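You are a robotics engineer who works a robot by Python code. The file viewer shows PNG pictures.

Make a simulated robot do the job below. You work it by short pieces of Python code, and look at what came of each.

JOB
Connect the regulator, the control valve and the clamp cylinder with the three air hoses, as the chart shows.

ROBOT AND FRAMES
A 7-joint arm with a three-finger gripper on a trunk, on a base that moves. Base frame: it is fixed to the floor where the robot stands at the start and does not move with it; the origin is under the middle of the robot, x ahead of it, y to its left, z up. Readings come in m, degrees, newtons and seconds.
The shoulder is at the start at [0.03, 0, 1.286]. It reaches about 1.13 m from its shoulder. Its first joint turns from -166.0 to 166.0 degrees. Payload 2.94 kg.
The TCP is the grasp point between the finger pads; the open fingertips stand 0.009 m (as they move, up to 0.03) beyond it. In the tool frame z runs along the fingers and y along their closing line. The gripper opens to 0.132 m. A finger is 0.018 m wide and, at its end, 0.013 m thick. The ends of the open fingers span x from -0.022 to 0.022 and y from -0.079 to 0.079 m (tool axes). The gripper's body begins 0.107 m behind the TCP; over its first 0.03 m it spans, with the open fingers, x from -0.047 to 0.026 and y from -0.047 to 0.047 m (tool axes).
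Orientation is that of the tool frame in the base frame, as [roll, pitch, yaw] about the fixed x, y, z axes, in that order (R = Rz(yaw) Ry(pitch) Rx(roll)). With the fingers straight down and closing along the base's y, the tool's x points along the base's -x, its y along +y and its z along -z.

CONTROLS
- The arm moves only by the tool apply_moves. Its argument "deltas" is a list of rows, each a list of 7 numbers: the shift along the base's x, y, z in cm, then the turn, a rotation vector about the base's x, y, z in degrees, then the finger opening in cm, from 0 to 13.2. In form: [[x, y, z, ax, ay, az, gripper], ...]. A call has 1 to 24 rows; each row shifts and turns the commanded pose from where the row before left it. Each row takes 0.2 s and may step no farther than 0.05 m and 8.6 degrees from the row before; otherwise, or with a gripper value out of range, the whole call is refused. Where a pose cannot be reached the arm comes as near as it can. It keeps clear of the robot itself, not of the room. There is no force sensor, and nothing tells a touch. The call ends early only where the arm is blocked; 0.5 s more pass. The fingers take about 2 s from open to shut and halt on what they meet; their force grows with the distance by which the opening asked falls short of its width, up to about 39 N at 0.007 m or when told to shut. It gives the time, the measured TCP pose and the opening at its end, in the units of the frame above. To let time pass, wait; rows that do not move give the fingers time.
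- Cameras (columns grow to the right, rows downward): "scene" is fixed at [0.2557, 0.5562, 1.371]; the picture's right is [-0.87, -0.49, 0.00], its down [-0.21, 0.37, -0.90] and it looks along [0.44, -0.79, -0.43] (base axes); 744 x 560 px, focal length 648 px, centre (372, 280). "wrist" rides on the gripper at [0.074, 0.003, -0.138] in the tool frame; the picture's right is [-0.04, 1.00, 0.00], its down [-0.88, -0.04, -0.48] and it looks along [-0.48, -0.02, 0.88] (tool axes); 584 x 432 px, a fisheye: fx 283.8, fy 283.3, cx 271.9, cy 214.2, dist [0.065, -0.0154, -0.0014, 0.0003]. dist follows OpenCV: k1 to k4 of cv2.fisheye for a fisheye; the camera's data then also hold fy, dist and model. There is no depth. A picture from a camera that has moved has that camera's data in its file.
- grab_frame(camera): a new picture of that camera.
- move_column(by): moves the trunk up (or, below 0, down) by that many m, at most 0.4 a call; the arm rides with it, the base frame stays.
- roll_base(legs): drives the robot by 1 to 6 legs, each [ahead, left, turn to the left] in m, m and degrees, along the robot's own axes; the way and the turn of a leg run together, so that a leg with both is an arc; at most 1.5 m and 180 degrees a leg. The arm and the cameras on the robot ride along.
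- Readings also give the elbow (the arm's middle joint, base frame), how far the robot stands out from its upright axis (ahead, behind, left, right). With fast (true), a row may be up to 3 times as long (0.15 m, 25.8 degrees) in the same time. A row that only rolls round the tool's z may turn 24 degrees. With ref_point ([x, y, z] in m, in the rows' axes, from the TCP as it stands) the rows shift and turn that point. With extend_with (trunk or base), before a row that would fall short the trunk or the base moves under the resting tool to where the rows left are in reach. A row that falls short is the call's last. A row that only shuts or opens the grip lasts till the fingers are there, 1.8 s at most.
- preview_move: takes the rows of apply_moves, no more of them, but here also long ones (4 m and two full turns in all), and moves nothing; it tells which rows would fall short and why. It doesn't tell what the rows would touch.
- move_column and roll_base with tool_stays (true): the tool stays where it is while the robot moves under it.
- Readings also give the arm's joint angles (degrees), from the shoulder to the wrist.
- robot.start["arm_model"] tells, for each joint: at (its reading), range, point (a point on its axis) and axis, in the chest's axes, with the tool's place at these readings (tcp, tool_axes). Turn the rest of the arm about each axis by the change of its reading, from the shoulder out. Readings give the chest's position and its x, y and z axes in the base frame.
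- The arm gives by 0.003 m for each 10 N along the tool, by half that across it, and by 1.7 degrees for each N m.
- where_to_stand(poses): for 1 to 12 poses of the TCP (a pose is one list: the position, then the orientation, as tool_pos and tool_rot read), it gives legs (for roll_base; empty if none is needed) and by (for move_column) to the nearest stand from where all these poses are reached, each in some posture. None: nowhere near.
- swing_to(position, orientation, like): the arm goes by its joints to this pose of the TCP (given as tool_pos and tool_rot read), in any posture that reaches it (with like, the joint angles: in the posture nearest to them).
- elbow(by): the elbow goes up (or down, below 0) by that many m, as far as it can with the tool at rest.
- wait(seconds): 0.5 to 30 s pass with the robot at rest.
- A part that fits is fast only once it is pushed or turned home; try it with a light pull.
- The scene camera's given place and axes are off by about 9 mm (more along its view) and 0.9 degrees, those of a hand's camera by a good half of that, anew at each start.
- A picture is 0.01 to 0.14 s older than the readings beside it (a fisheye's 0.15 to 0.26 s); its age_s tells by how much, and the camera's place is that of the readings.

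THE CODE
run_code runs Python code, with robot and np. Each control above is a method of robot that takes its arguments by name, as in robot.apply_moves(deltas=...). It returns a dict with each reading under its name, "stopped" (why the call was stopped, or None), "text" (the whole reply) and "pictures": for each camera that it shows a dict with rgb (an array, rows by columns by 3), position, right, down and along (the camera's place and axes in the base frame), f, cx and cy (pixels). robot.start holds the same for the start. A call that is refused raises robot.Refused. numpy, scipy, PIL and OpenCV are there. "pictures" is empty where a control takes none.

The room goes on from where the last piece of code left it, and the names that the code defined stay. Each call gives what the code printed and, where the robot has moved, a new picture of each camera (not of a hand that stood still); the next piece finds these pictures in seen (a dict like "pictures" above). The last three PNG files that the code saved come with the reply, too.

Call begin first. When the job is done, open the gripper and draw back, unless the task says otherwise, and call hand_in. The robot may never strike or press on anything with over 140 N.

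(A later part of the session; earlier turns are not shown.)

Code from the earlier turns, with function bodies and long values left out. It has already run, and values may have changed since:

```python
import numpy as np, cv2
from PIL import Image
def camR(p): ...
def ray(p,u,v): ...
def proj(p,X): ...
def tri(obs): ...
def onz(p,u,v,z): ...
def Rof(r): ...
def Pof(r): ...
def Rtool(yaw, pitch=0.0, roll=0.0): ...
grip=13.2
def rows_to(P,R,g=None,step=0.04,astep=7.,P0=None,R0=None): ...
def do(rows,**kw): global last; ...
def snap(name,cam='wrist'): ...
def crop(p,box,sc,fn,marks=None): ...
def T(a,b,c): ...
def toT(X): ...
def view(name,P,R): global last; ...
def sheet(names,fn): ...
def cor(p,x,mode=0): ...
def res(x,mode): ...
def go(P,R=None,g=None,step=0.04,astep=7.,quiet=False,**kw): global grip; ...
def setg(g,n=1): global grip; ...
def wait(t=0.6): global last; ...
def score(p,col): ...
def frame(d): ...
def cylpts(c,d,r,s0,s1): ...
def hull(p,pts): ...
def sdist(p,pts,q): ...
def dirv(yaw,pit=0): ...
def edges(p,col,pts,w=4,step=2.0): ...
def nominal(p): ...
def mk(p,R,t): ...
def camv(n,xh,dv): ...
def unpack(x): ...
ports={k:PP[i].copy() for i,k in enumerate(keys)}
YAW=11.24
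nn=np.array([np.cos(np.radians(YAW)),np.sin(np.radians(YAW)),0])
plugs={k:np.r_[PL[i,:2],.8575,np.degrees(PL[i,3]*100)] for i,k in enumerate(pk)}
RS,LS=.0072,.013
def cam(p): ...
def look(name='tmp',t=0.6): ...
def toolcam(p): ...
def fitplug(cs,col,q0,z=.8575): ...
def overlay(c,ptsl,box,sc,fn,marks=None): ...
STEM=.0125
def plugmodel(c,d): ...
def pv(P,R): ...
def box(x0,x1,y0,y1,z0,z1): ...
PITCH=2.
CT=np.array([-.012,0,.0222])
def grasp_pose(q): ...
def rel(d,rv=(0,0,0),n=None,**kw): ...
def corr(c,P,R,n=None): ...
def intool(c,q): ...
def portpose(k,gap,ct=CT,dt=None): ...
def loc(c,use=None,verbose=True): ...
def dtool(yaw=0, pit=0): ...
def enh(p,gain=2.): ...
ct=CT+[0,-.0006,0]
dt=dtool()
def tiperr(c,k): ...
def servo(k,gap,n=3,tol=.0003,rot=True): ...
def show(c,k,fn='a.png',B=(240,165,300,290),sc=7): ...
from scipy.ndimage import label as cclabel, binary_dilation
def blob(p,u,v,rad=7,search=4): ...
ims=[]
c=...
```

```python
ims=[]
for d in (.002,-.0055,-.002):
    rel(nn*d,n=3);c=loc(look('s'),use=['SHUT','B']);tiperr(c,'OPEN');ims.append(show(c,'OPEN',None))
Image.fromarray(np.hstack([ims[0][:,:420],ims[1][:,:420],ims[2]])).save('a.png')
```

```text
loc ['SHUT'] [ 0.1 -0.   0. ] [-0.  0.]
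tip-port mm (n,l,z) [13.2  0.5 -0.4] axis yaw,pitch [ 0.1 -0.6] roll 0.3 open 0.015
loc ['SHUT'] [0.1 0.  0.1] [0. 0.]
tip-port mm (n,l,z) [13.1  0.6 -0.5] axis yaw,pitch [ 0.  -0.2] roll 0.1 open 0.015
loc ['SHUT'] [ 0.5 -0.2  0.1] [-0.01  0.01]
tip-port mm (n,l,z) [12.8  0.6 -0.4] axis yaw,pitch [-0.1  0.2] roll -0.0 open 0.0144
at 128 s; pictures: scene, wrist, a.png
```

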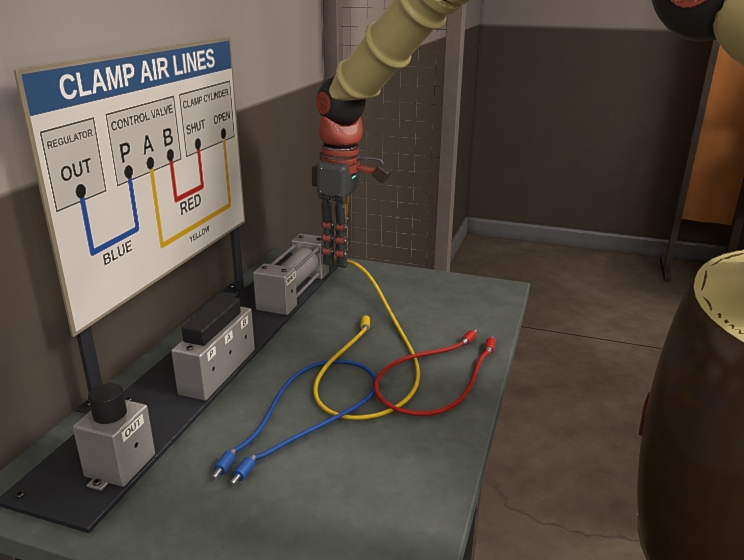

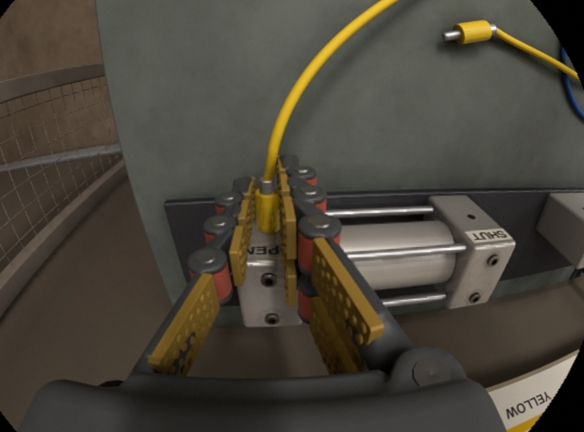

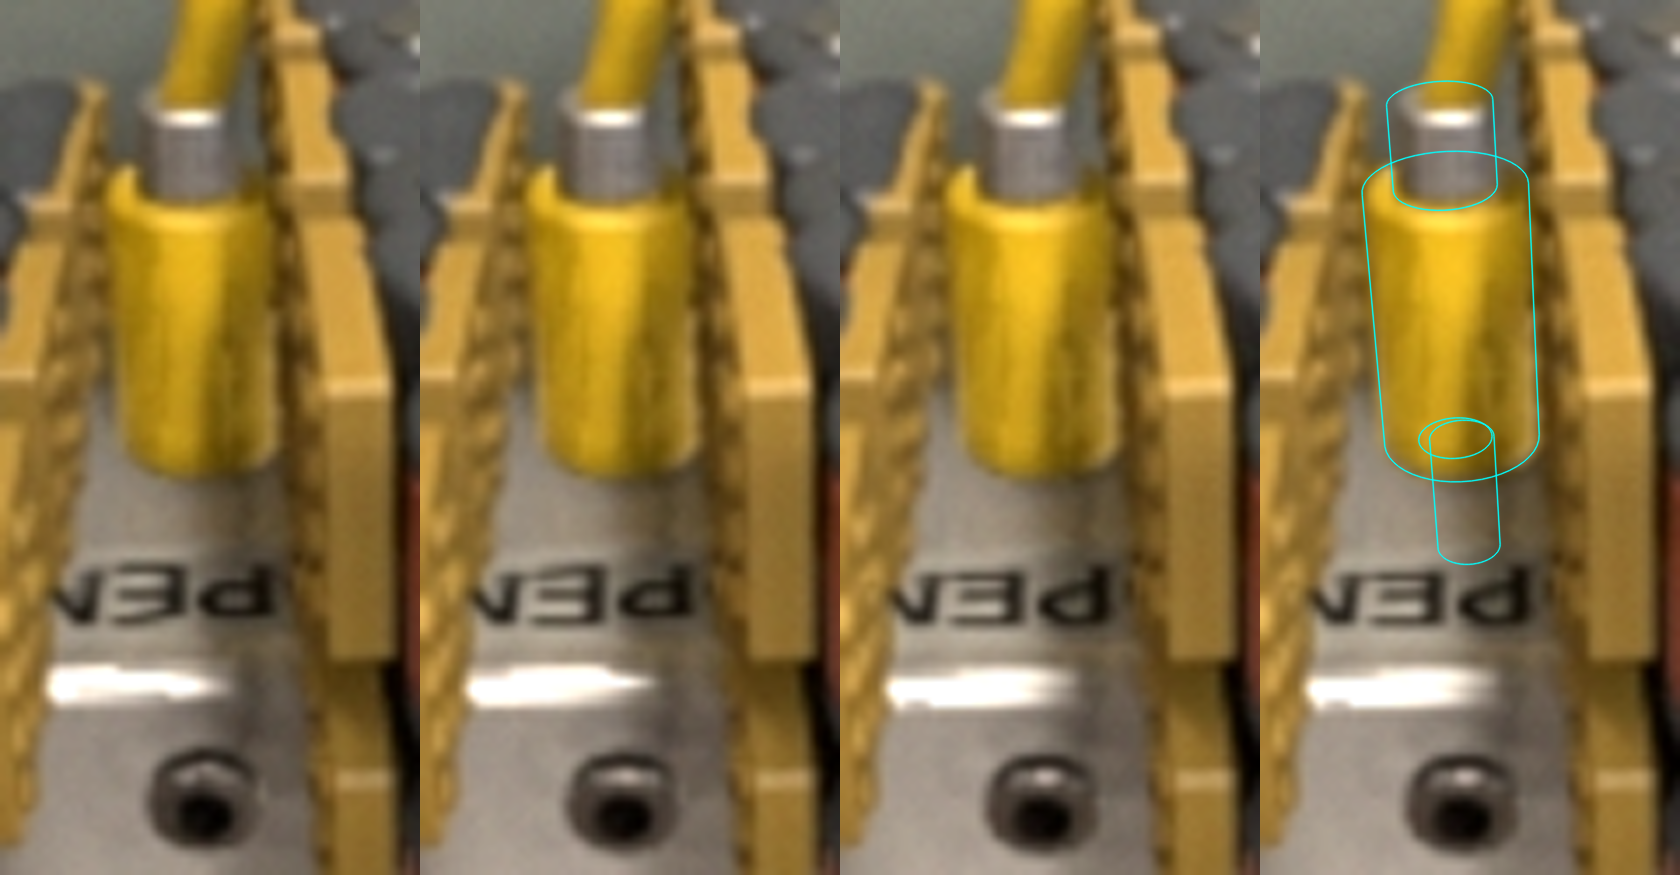

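```python
rel(-nn*.001,n=2);c=loc(look('s'),use=['SHUT','B']);tiperr(c,'OPEN')
rel(nn*.0025,n=2)
setg(2.8);rel(-nn*.004,n=2);rel([0,0,.06],n=4)
c=look('open_done');crop(c,(200,120,360,260),5,'a.png')
q=plugs['y1'];P,R=grasp_pose(q)
go(P+[0,0,.05],R)
c=look('y1a');q=fitplug([c],'y',q);plugs['y1']=q
overlay(c,plugmodel(q[:3],dirv(q[3])),(200,110,360,260),5,'b.png');
```

```text
loc ['SHUT'] [ 0.4 -0.3  0. ] [-0.01  0.01]
tip-port mm (n,l,z) [12.7  0.5 -0.2] axis yaw,pitch [-0.2  0.4] roll -0.1 open 0.015
open 0.0281
at T [ 0.6523 -0.3719  0.929 ] err mm [ 1.   0.8 -0.3] rot err [-0.1  0.3  0.1] open 0.0281 t 136.4
plug [ 0.6554 -0.3848  0.8575] -63.3 n 62 rms 0.39 mean -0.15
at 137 s; pictures: scene, wrist, a.png, b.png
```

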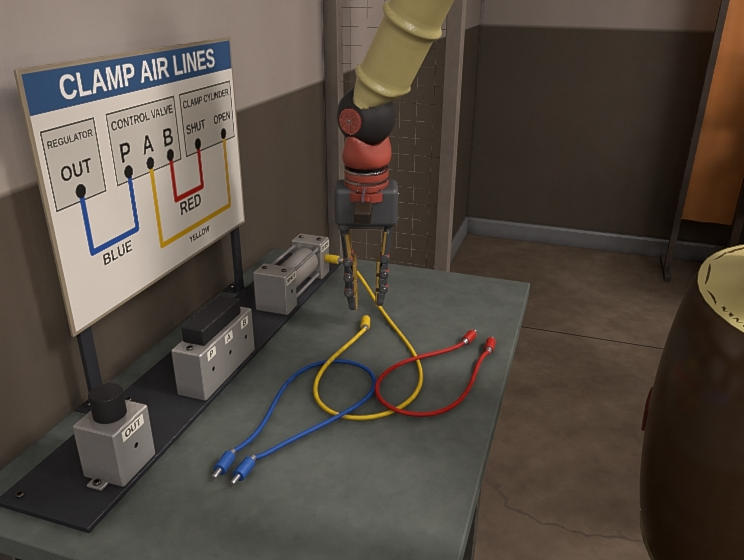

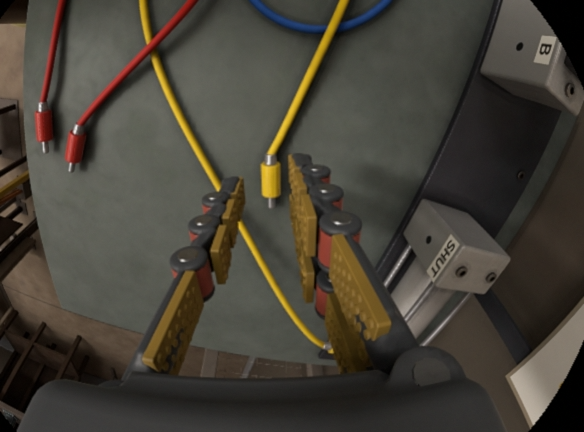

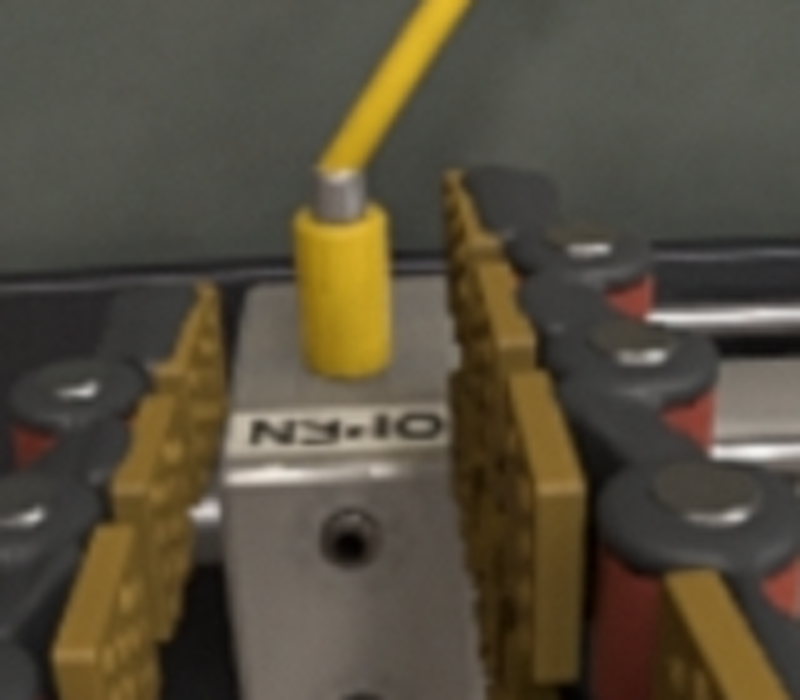

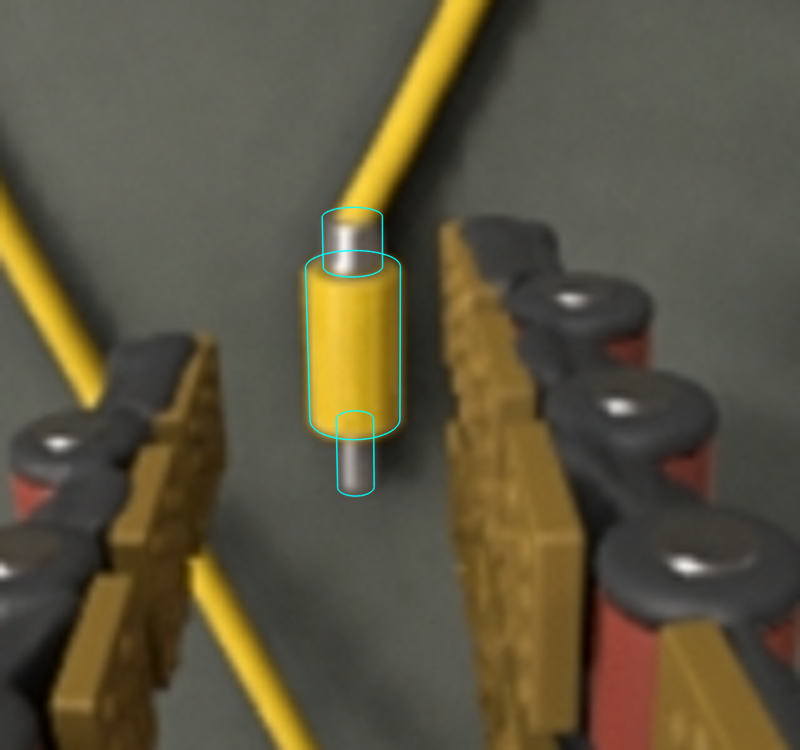

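```python
def pick(k,c,g=2.8):
    global ctm
    q=plugs[k];P,R=grasp_pose(q)
    if abs(grip-g)>.01: setg(g)
    corr(c,P+[0,0,.007],R,4)
    c=look('pa');q=fitplug([c],k[0],q);print(intool(c,q));z1=c['Pt'][2]
    P,R=grasp_pose(q);corr(c,P,R,2)
    c=look('pb');q=fitplug([c],k[0],q);print(intool(c,q));plugs[k]=q
    a=overlay(c,plugmodel(q[:3],dirv(q[3])),(220,140,330,270),6,None)
    setg(1.7);setg(0)
    c2=look('pc');print('z of plug in tool',[round((.8575-x['Pt'][2])*-1000,1) for x in (c,c2)])
    b=overlay(enh(toolcam(c2),1.7),plugmodel(CT+[0,-.0006,0],dtool()),(220,140,330,270),6,None)
    Image.fromarray(np.hstack([a,b])).save('a.png')
pick('y1',c)
```

```text
plug [ 0.656  -0.384   0.8575] -62.7 n 74 rms 0.2 mean -0.01
(array([-11.7763,  -0.6016,  29.7824]), np.float64(0.3))
plug [ 0.6564 -0.385   0.8575] -62.7 n 75 rms 0.17 mean -0.02
(array([-11.3642,   0.3846,  23.5264]), np.float64(0.3))
open 0.0171
open 0.0144
z of plug in tool [np.float64(23.1), np.float64(22.4)]
at 143 s; pictures: scene, wrist, a.png
```

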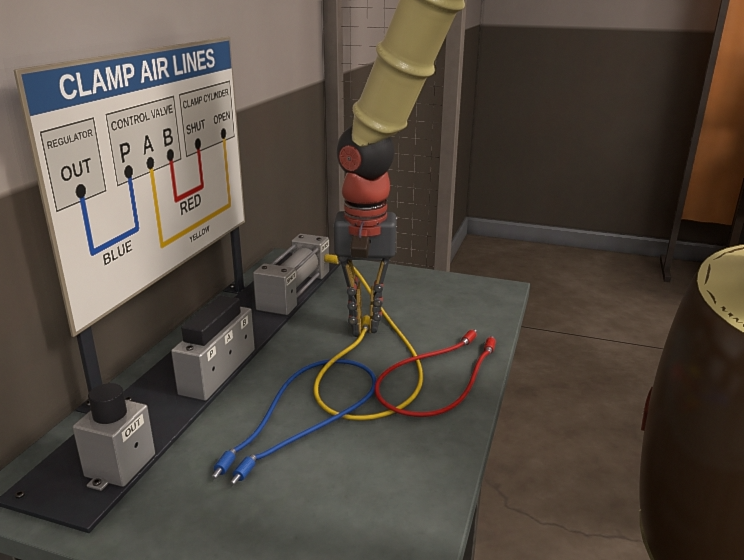

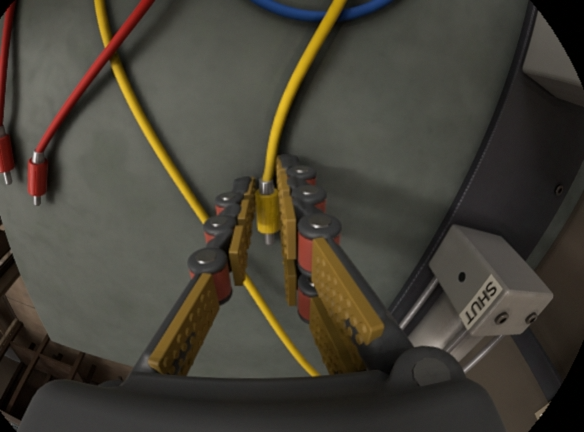

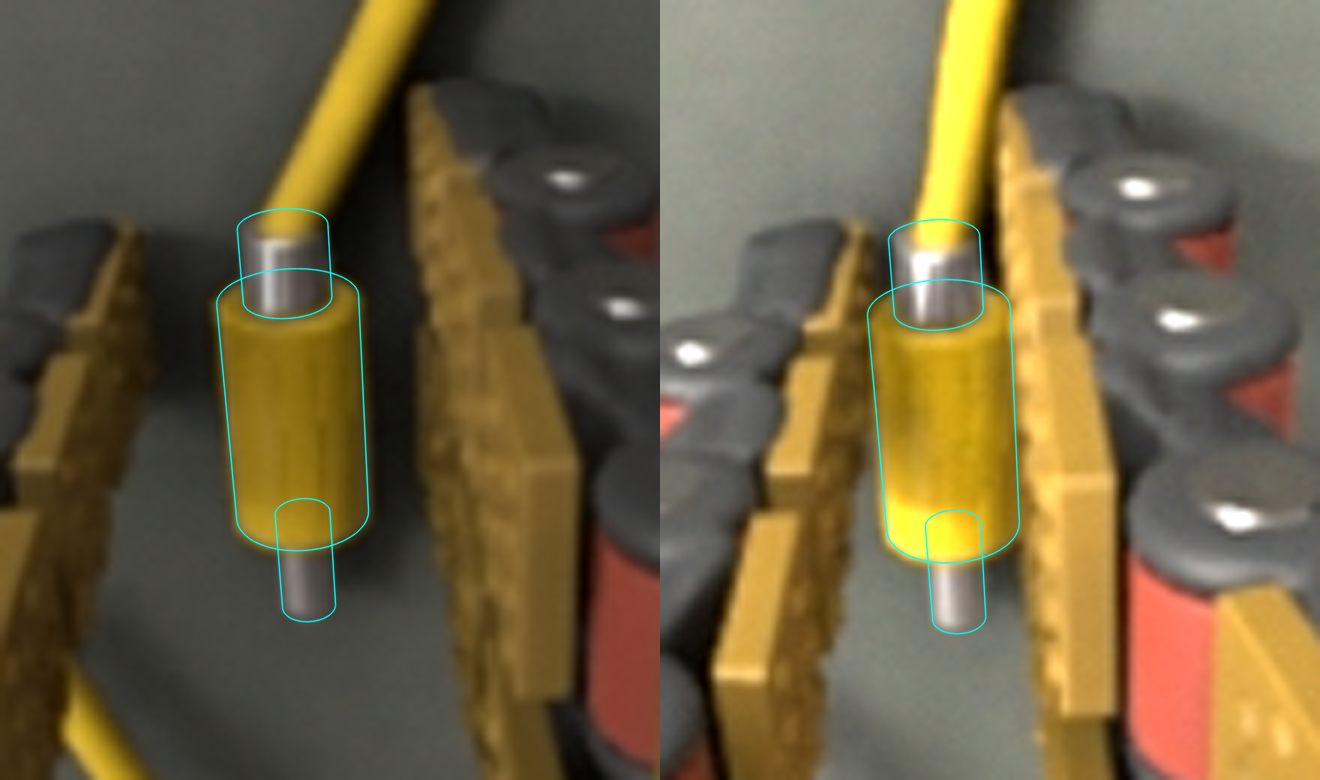

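```python
rel([0,0,.05],n=4)
P,R=portpose('A',.025)
pv(P+[0,0,.006],R)
go(T(0.715,-0.30,0.93),Rtool(-35,PITCH),step=.015,astep=5)
go(P+[0,0,.006],R,step=.015,astep=5)
c=servo('A',.02,1);show(c,'A')
```

```text
every row is in reach
at T [ 0.714  -0.2992  0.9296] err mm [-1.   0.8 -0.4] rot err [ 0.1 -0.1  0. ] open 0.0144 t 146.4
at T [ 0.7252 -0.1803  0.9225] err mm [ 2.  -0.9  0.1] rot err [-0.1  0.3 -0.2] open 0.0144 t 149.0
loc ['OUT', 'A', 'SHUT'] [-0.8  0.5  0.1] [-0.07  0.1   0.11 -0.01 -0.1  -0.11]
tip-port mm (n,l,z) [-23.5  -1.5   7.1] axis yaw,pitch [-0.  -0.2] roll -0.1 open 0.0144
loc ['OUT', 'A', 'SHUT'] [-0.   0.   0.5] [-0.03  0.    0.04 -0.02 -0.04  0.03]
tip-port mm (n,l,z) [-20.5  -0.4   0.9] axis yaw,pitch [ 0.2 -0.2] roll -0.1 open 0.0144
at 151 s; pictures: scene, wrist, a.png
```

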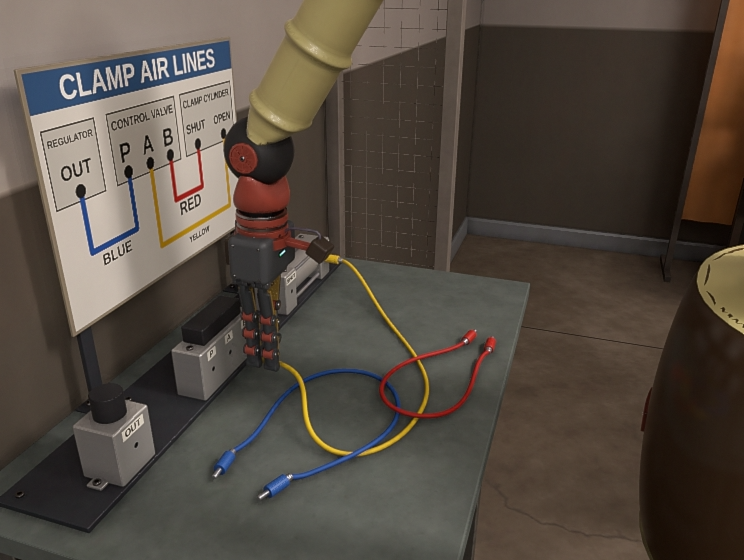

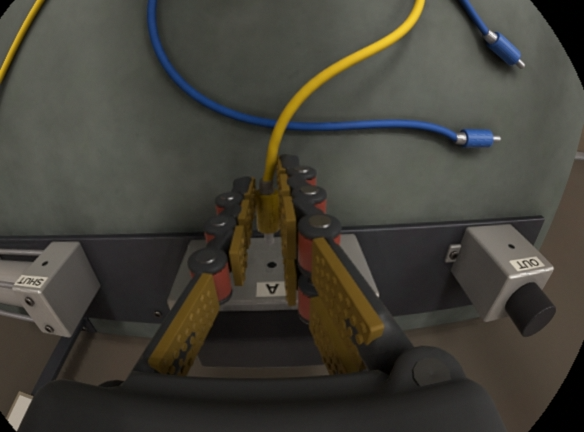

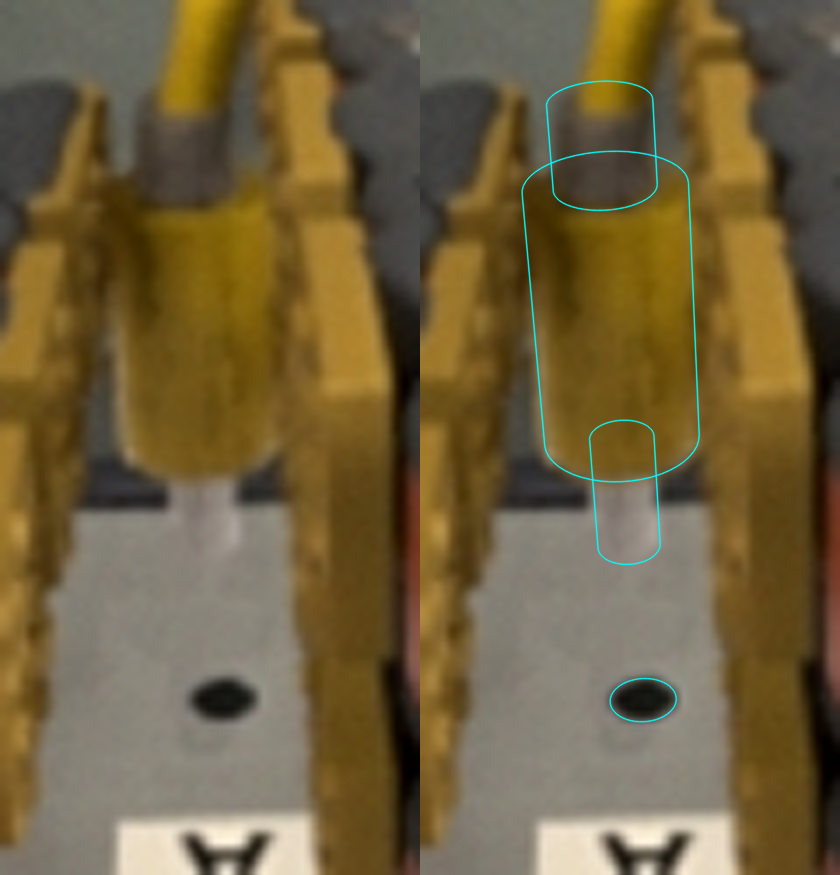

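```python
plugged={'OPEN'}
def free(k=None): return [p for p in ports if p not in plugged and p!=k]
def servo(k,gap,n=3,tol=.0003,rot=True):
    for i in range(n+1):
        c=loc(look('s'),use=free());e,d=tiperr(c,k)
        rv=np.cross(d,nn)
        if (np.abs(e[1:]).max()<tol and abs(e[0]+gap)<.001 and (not rot or np.linalg.norm(rv)<.01)) or i==n: break
        if not rot or np.linalg.norm(rv)<.005: rv=rv*0
        lever=c['Rt']@(ct+dt*(LS+STEM))
        gain=1 if np.abs(e[1:]).max()>.001 else .7
        rel(T(-gap-e[0],-e[1]*gain,-e[2]*gain)-np.cross(rv,lever),np.degrees(rv),n=3)
    return c
def push(k,steps):
    ims=[]
    for d in steps:
        rel(nn*d,n=3);c=loc(look('s'),use=free(k) or [k],verbose=False);print('step',d,end=' ');tiperr(c,k);ims.append(show(c,k,None))
    Image.fromarray(np.hstack([i[:,:420] for i in ims[-3:-1]]+[ims[-1]])).save('a.png')
c=servo('A',.0065,4,tol=.00035)
push('A',[.004,.004,.003])
```

```text
loc ['OUT', 'A', 'SHUT'] [0.1 0.1 0.3] [-0.03  0.01  0.05 -0.03 -0.05  0.04]
tip-port mm (n,l,z) [-20.4  -0.4   0.9] axis yaw,pitch [ 0.2 -0.2] roll -0.1 open 0.0144
loc ['OUT', 'A', 'SHUT'] [ 0.  -0.4  0.3] [-0.02  0.05  0.02 -0.02 -0.03 -0.02]
tip-port mm (n,l,z) [-6.7  0.3  0.1] axis yaw,pitch [ 0.2 -0.2] roll -0.1 open 0.0144
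step 0.004 tip-port mm (n,l,z) [-1.9 -0.1 -0.5] axis yaw,pitch [ 0.2 -0.2] roll -0.1 open 0.0144
step 0.004 tip-port mm (n,l,z) [1.3 0.7 0. ] axis yaw,pitch [ 0.1 -0.2] roll -0.2 open 0.0144
step 0.003 tip-port mm (n,l,z) [3.3 0.6 0. ] axis yaw,pitch [ 0.2 -0.2] roll -0.1 open 0.0144
at 158 s; pictures: scene, wrist, a.png
```

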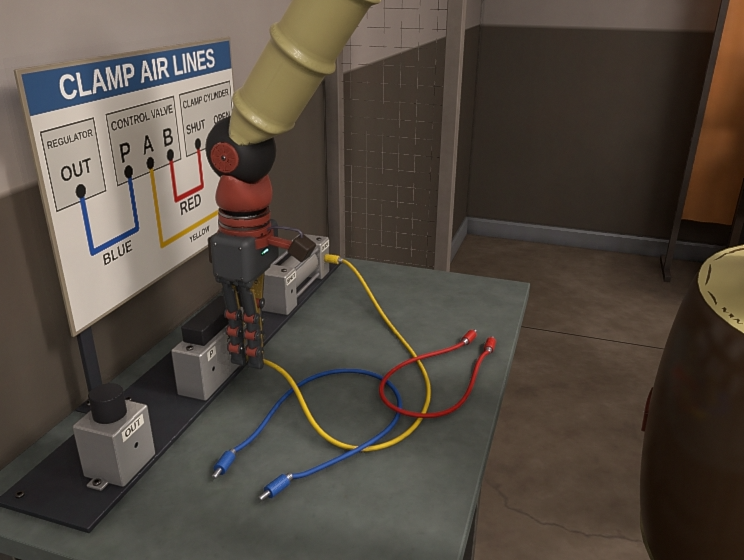

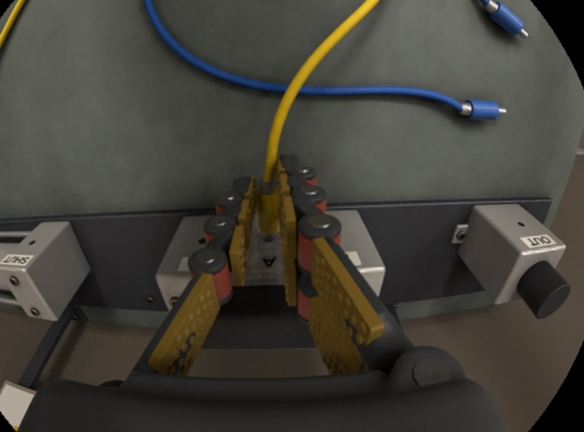

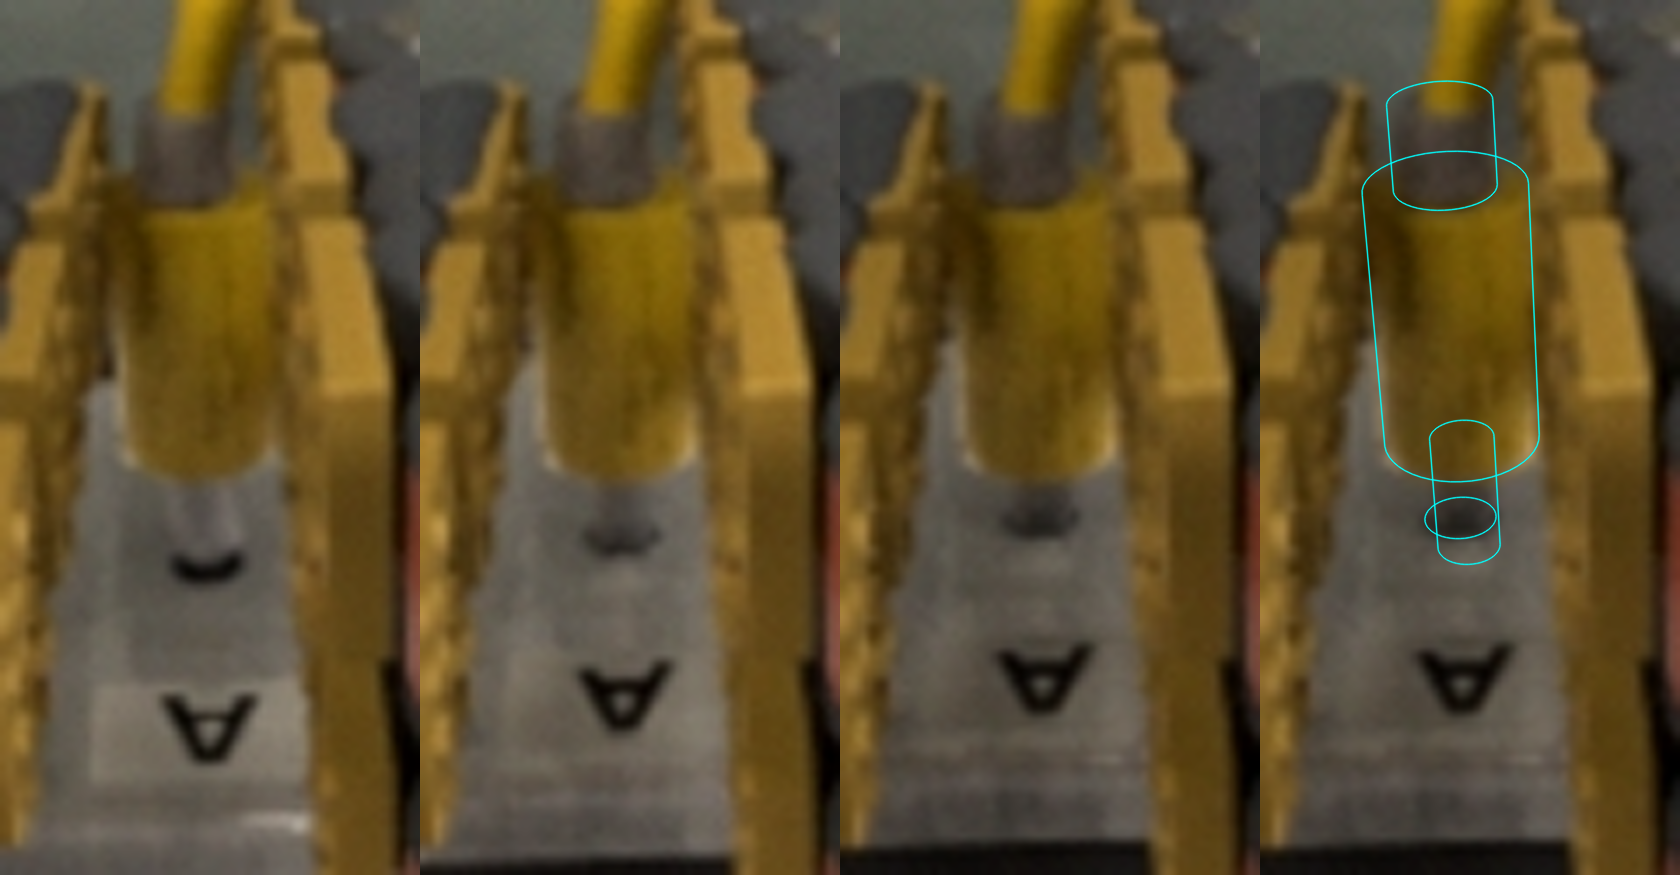

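```python
push('A',[.003,.003,.002,.002,.002,.002])
```

```text
step 0.003 tip-port mm (n,l,z) [6.1 0.5 0.1] axis yaw,pitch [ 0.1 -0.3] roll -0.2 open 0.0144
step 0.003 tip-port mm (n,l,z) [ 7.2  0.9 -0. ] axis yaw,pitch [ 0.  -0.5] roll -0.2 open 0.0144
step 0.002 tip-port mm (n,l,z) [ 8.2  0.9 -0.1] axis yaw,pitch [ 0.2 -0.6] roll -0.2 open 0.0144
step 0.002 tip-port mm (n,l,z) [11.6  0.3 -0.1] axis yaw,pitch [ 0.2 -0.6] roll -0.1 open 0.0147
step 0.002 tip-port mm (n,l,z) [12.5  0.1 -0.2] axis yaw,pitch [ 0.3 -0.7] roll -0.0 open 0.0147
step 0.002 tip-port mm (n,l,z) [12.5  0.  -0.4] axis yaw,pitch [ 0.4 -1. ] roll 0.0 open 0.0142
at 166 s; pictures: scene, wrist, a.png
```

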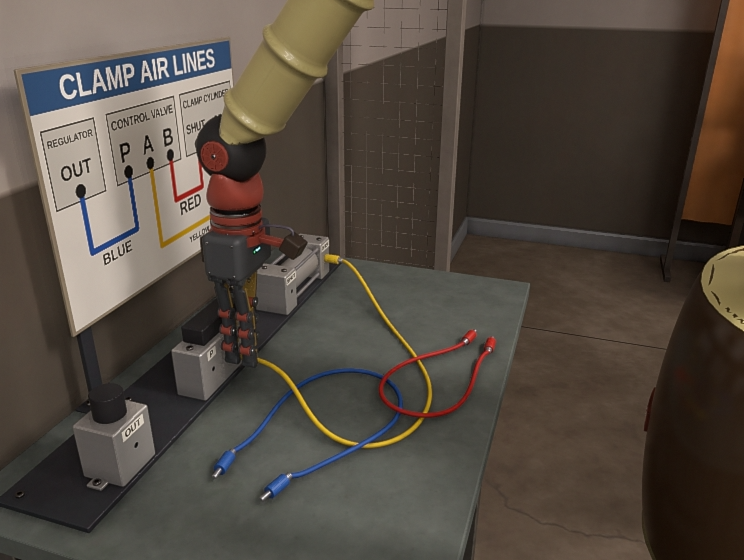

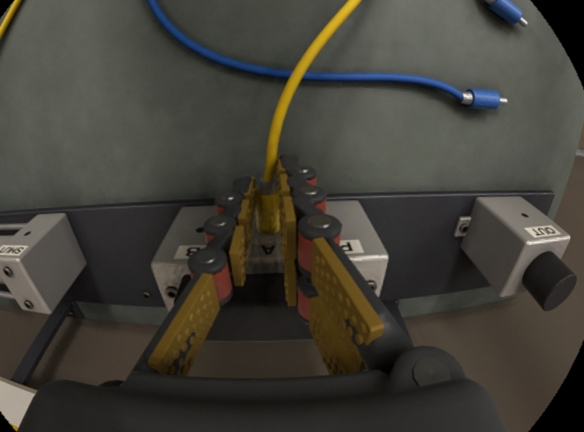

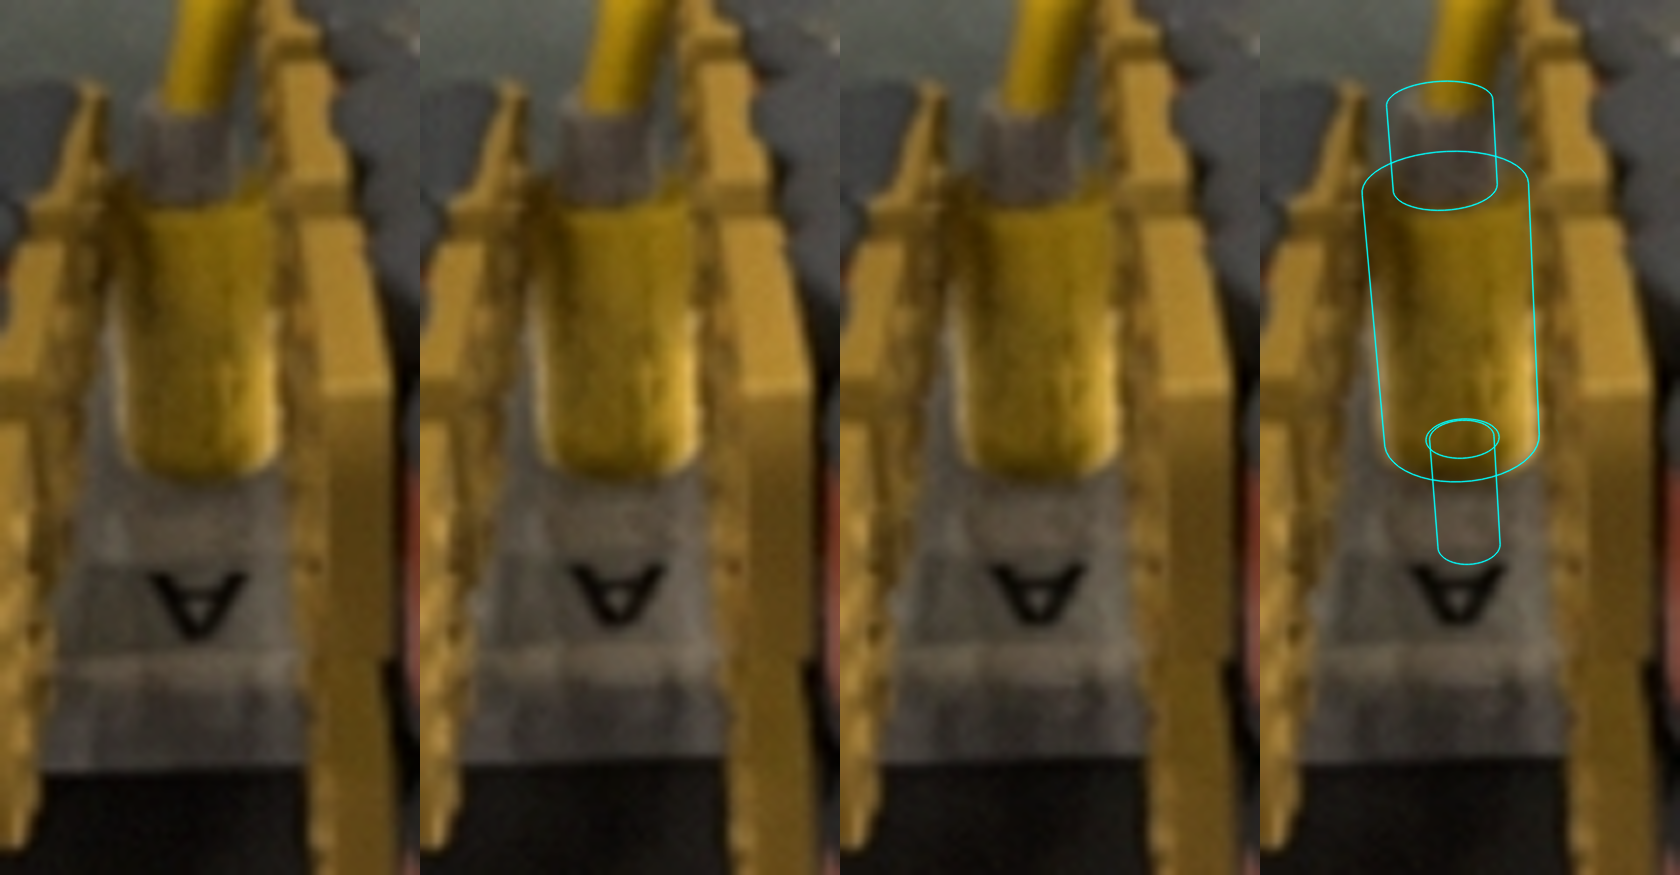

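```python
def pulltest(k):
    push(k,[-.0055,-.0035])
def release(k):
    rel(nn*.0028,n=2);setg(2.6);rel(-nn*.004,n=2);rel([0,0,.07],n=4);plugged.add(k)
    c=look(k+'_done');crop(c,(190,110,370,260),5,'b.png')
pulltest('A');release('A')
go(T(.60,-.22,1.03),Rtool(YAW,0));setg(9)
c=look('ov1');crop(c,(0,0,584,432),2,'c.png');
```

```text
step -0.0055 tip-port mm (n,l,z) [12.6  0.1 -0.4] axis yaw,pitch [ 0.4 -0.4] roll -0.0 open 0.0142
step -0.0035 tip-port mm (n,l,z) [12.5  0.1 -0.3] axis yaw,pitch [ 0.4 -0.1] roll -0.0 open 0.0142
open 0.0261
at T [ 0.5976 -0.2192  1.0318] err mm [-2.4  0.8  1.8] rot err [ 0.3  0.1 -0. ] open 0.0261 t 174.6
open 0.0899
at 177 s; pictures: scene, wrist, a.png, b.png, c.png
```

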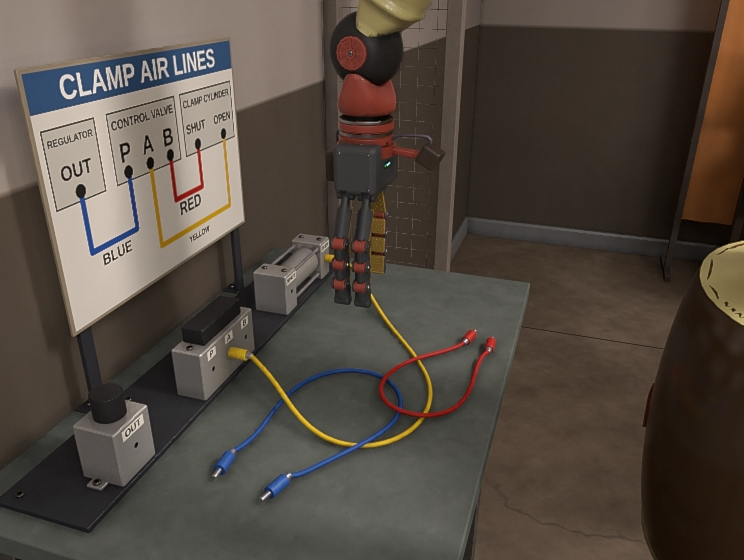

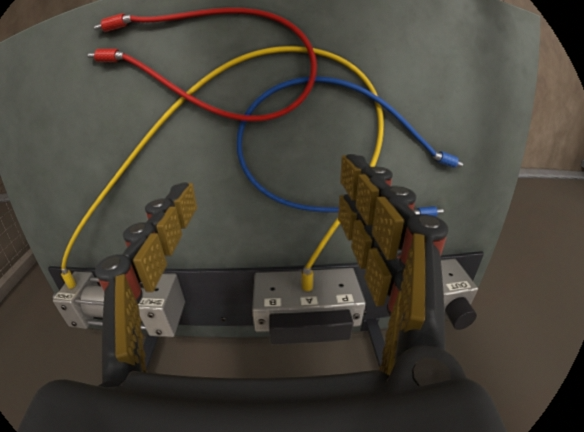

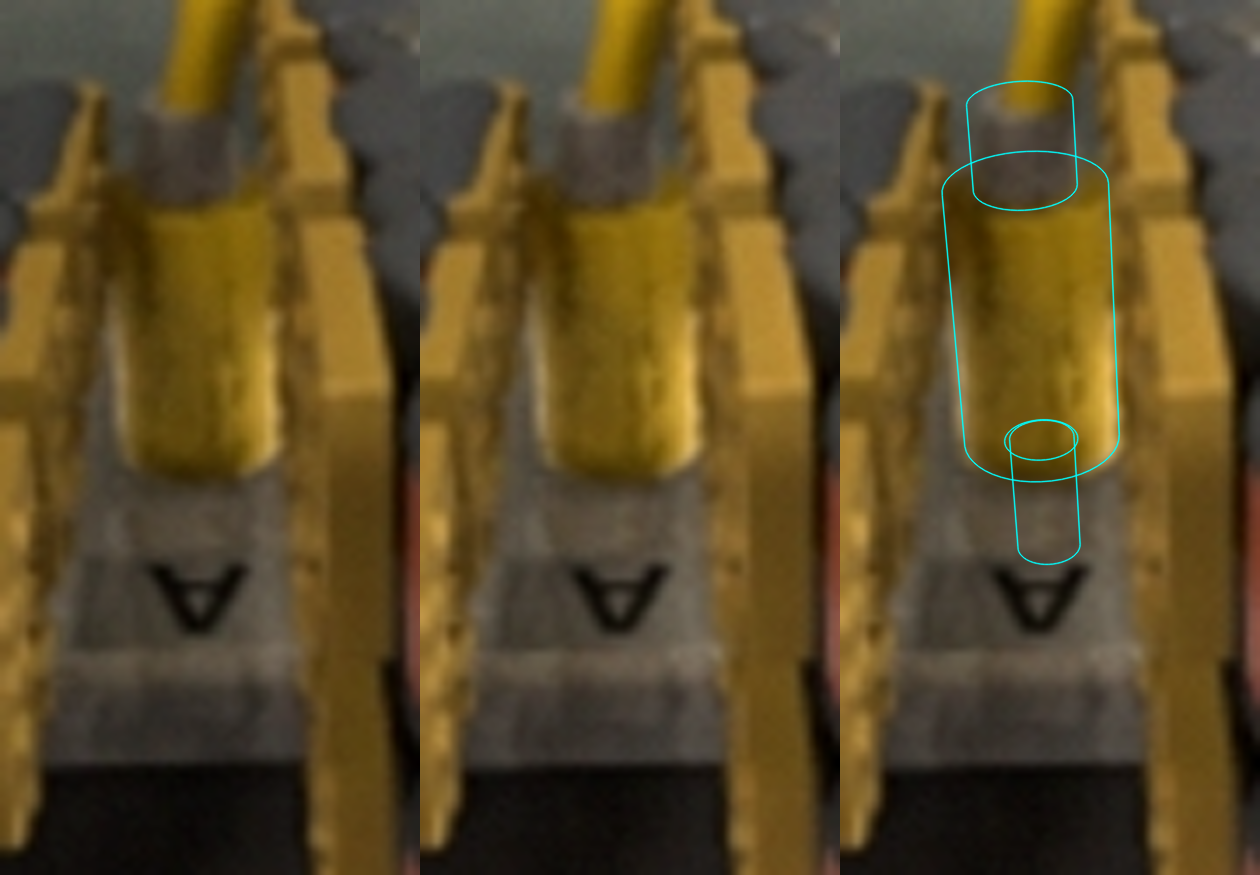

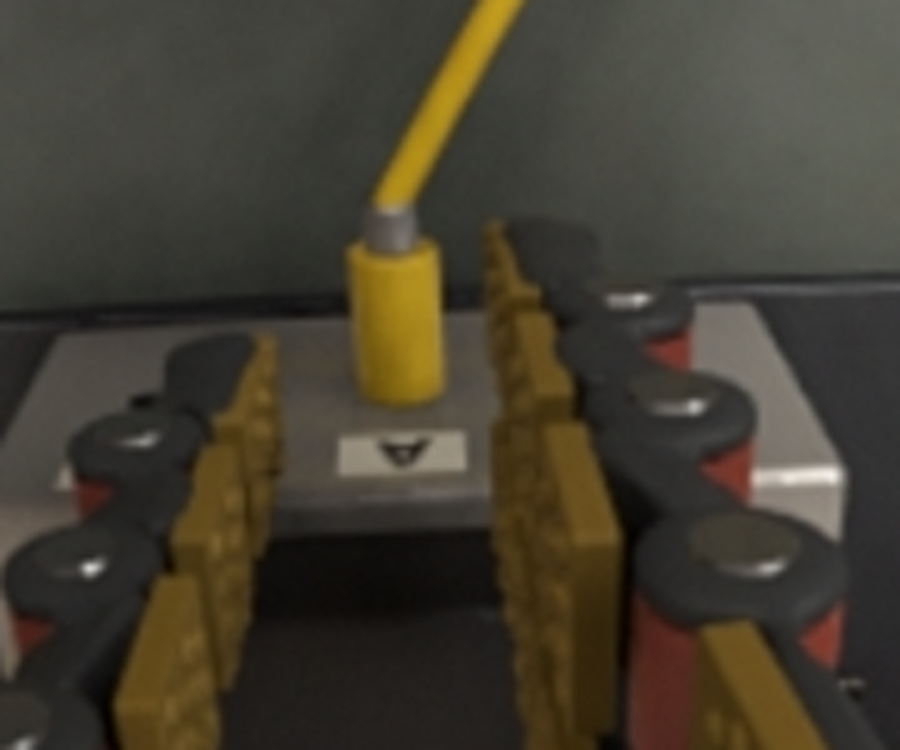

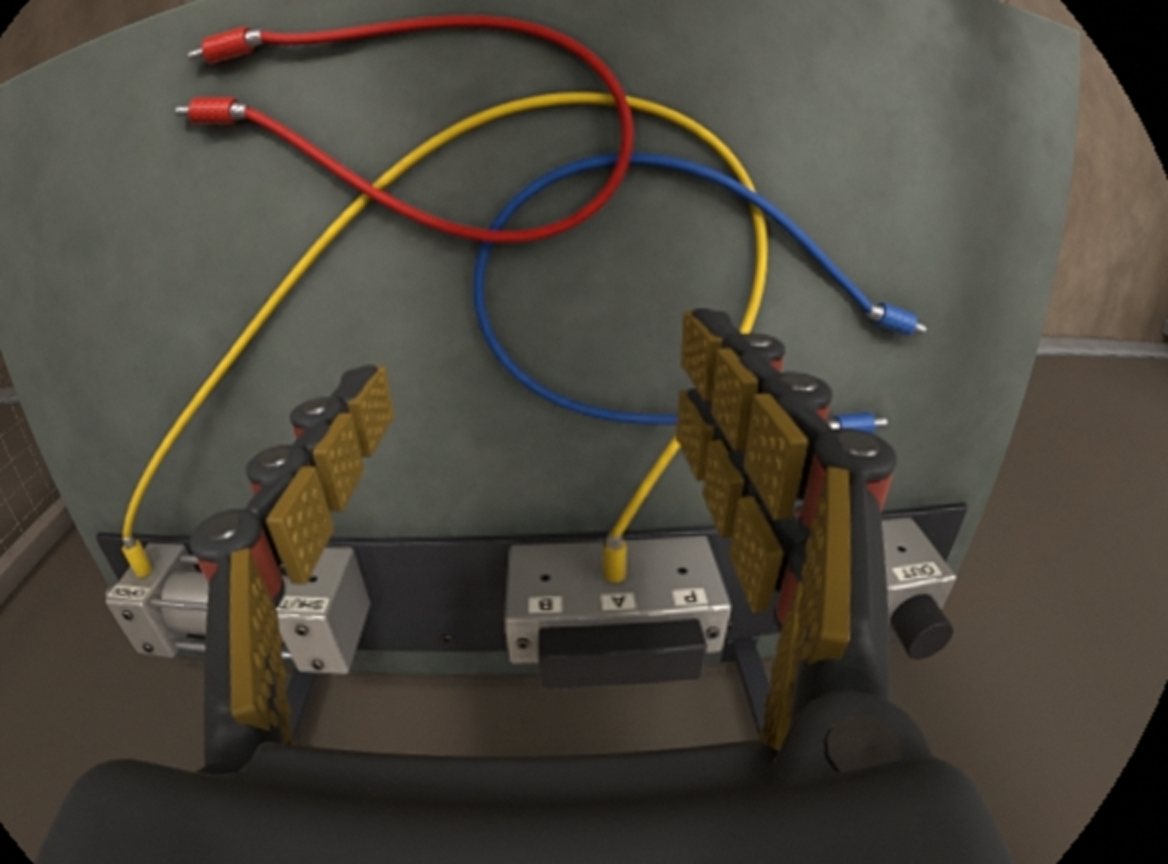

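```python
def guess(c,a,b):
    A=onz(c,*a,.8575);B=onz(c,*b,.8575);d=B-A
    return np.r_[(A+B)/2,np.degrees(np.arctan2(d[1],d[0]))]
plugs['b1']=guess(c,(419,212),(438,211));plugs['b2']=guess(c,(440,157),(457,162))
plugs['r1']=fitplug([c],'r',guess(c,(117,55),(94,55)));plugs['r2']=fitplug([c],'r',guess(c,(124,20),(101,24)))
plugs['b2']=fitplug([c],'b',plugs['b2']);print(toT(plugs['b1'][:3]),plugs['b1'][3])
def hover(k):
    q=plugs[k];P,R=grasp_pose(q)
    pv(P+[0,0,.05],R)
    go(P+[0,0,.05],R,g=2.8)
    c=look('h');q=fitplug([c],k[0],q);plugs[k]=q
    overlay(c,plugmodel(q[:3],dirv(q[3])),(200,110,360,260),5,'b.png');return c
go(T(.66,-.08,1.0),Rtool(60,0),g=2.8)
c=hover('b1')
```

```text
plug [ 0.4866 -0.3926  0.8575] -92.6 n 42 rms 0.5 mean -0.32
plug [ 0.452  -0.3791  0.8575] -78.4 n 43 rms 0.31 mean 0.07
plug [0.627  0.0009 0.8575] 86.0 n 29 rms 0.4 mean -0.28
[ 0.7017 -0.0105  0.8575] 101.59944961992501
at T [ 0.6609 -0.0818  1.0013] err mm [ 0.9 -1.8  1.3] rot err [ 0.1 -0.1 -0.1] open 0.0284 t 179.3
every row is in reach
at T [ 0.7024 -0.0221  0.9302] err mm [0.6 1.2 0.9] rot err [ 0.1 -0.2 -0.2] open 0.0284 t 181.1
plug [ 0.702  -0.0125  0.8575] 104.3 n 55 rms 0.64 mean -0.44
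at 182 s; pictures: scene, wrist, b.png
```

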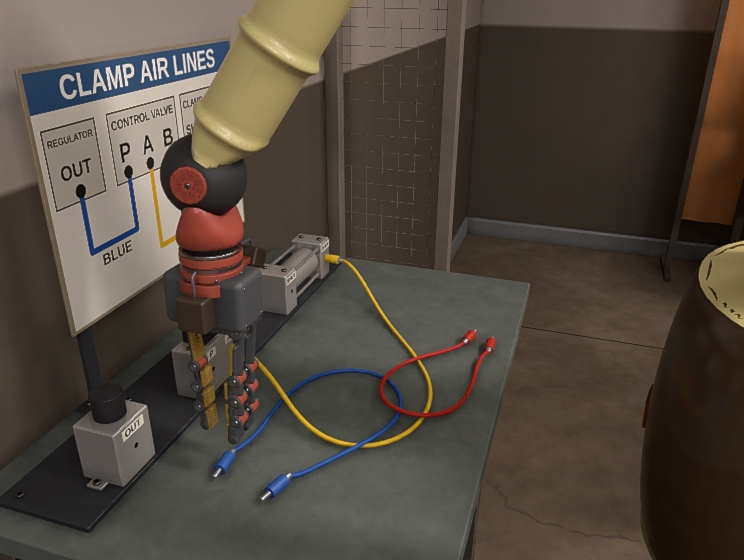

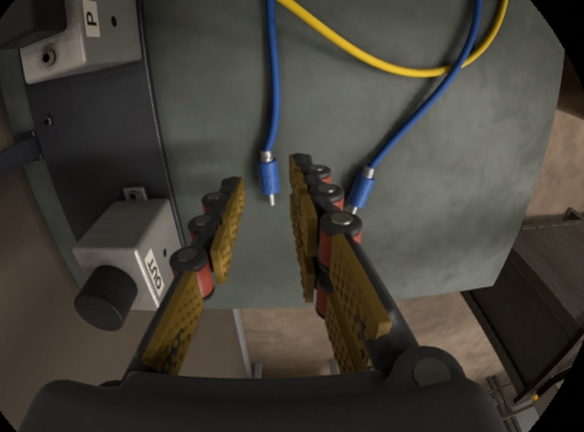

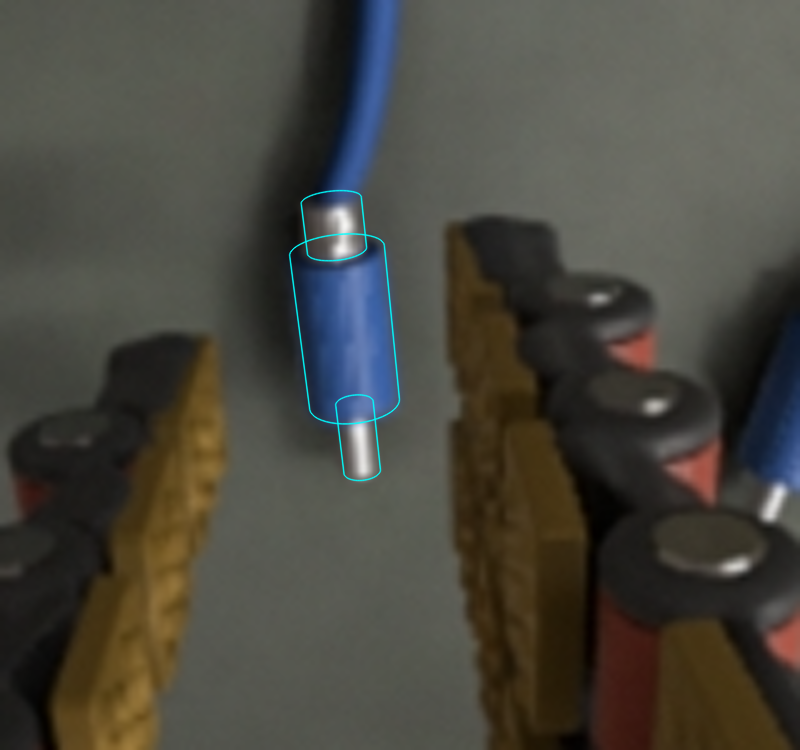

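```python
pick('b1',c)
```

```text
plug [ 0.7025 -0.0126  0.8575] 103.2 n 40 rms 0.14 mean -0.04
(array([-12.3152,  -1.0794,  29.2243]), np.float64(-1.2))
plug [ 0.7022 -0.0129  0.8575] 103.5 n 45 rms 0.27 mean -0.1
(array([-11.7261,   0.6554,  22.6758]), np.float64(0.1))
open 0.0172
open 0.0142
z of plug in tool [np.float64(22.3), np.float64(22.2)]
at 187 s; pictures: scene, wrist, a.png
```

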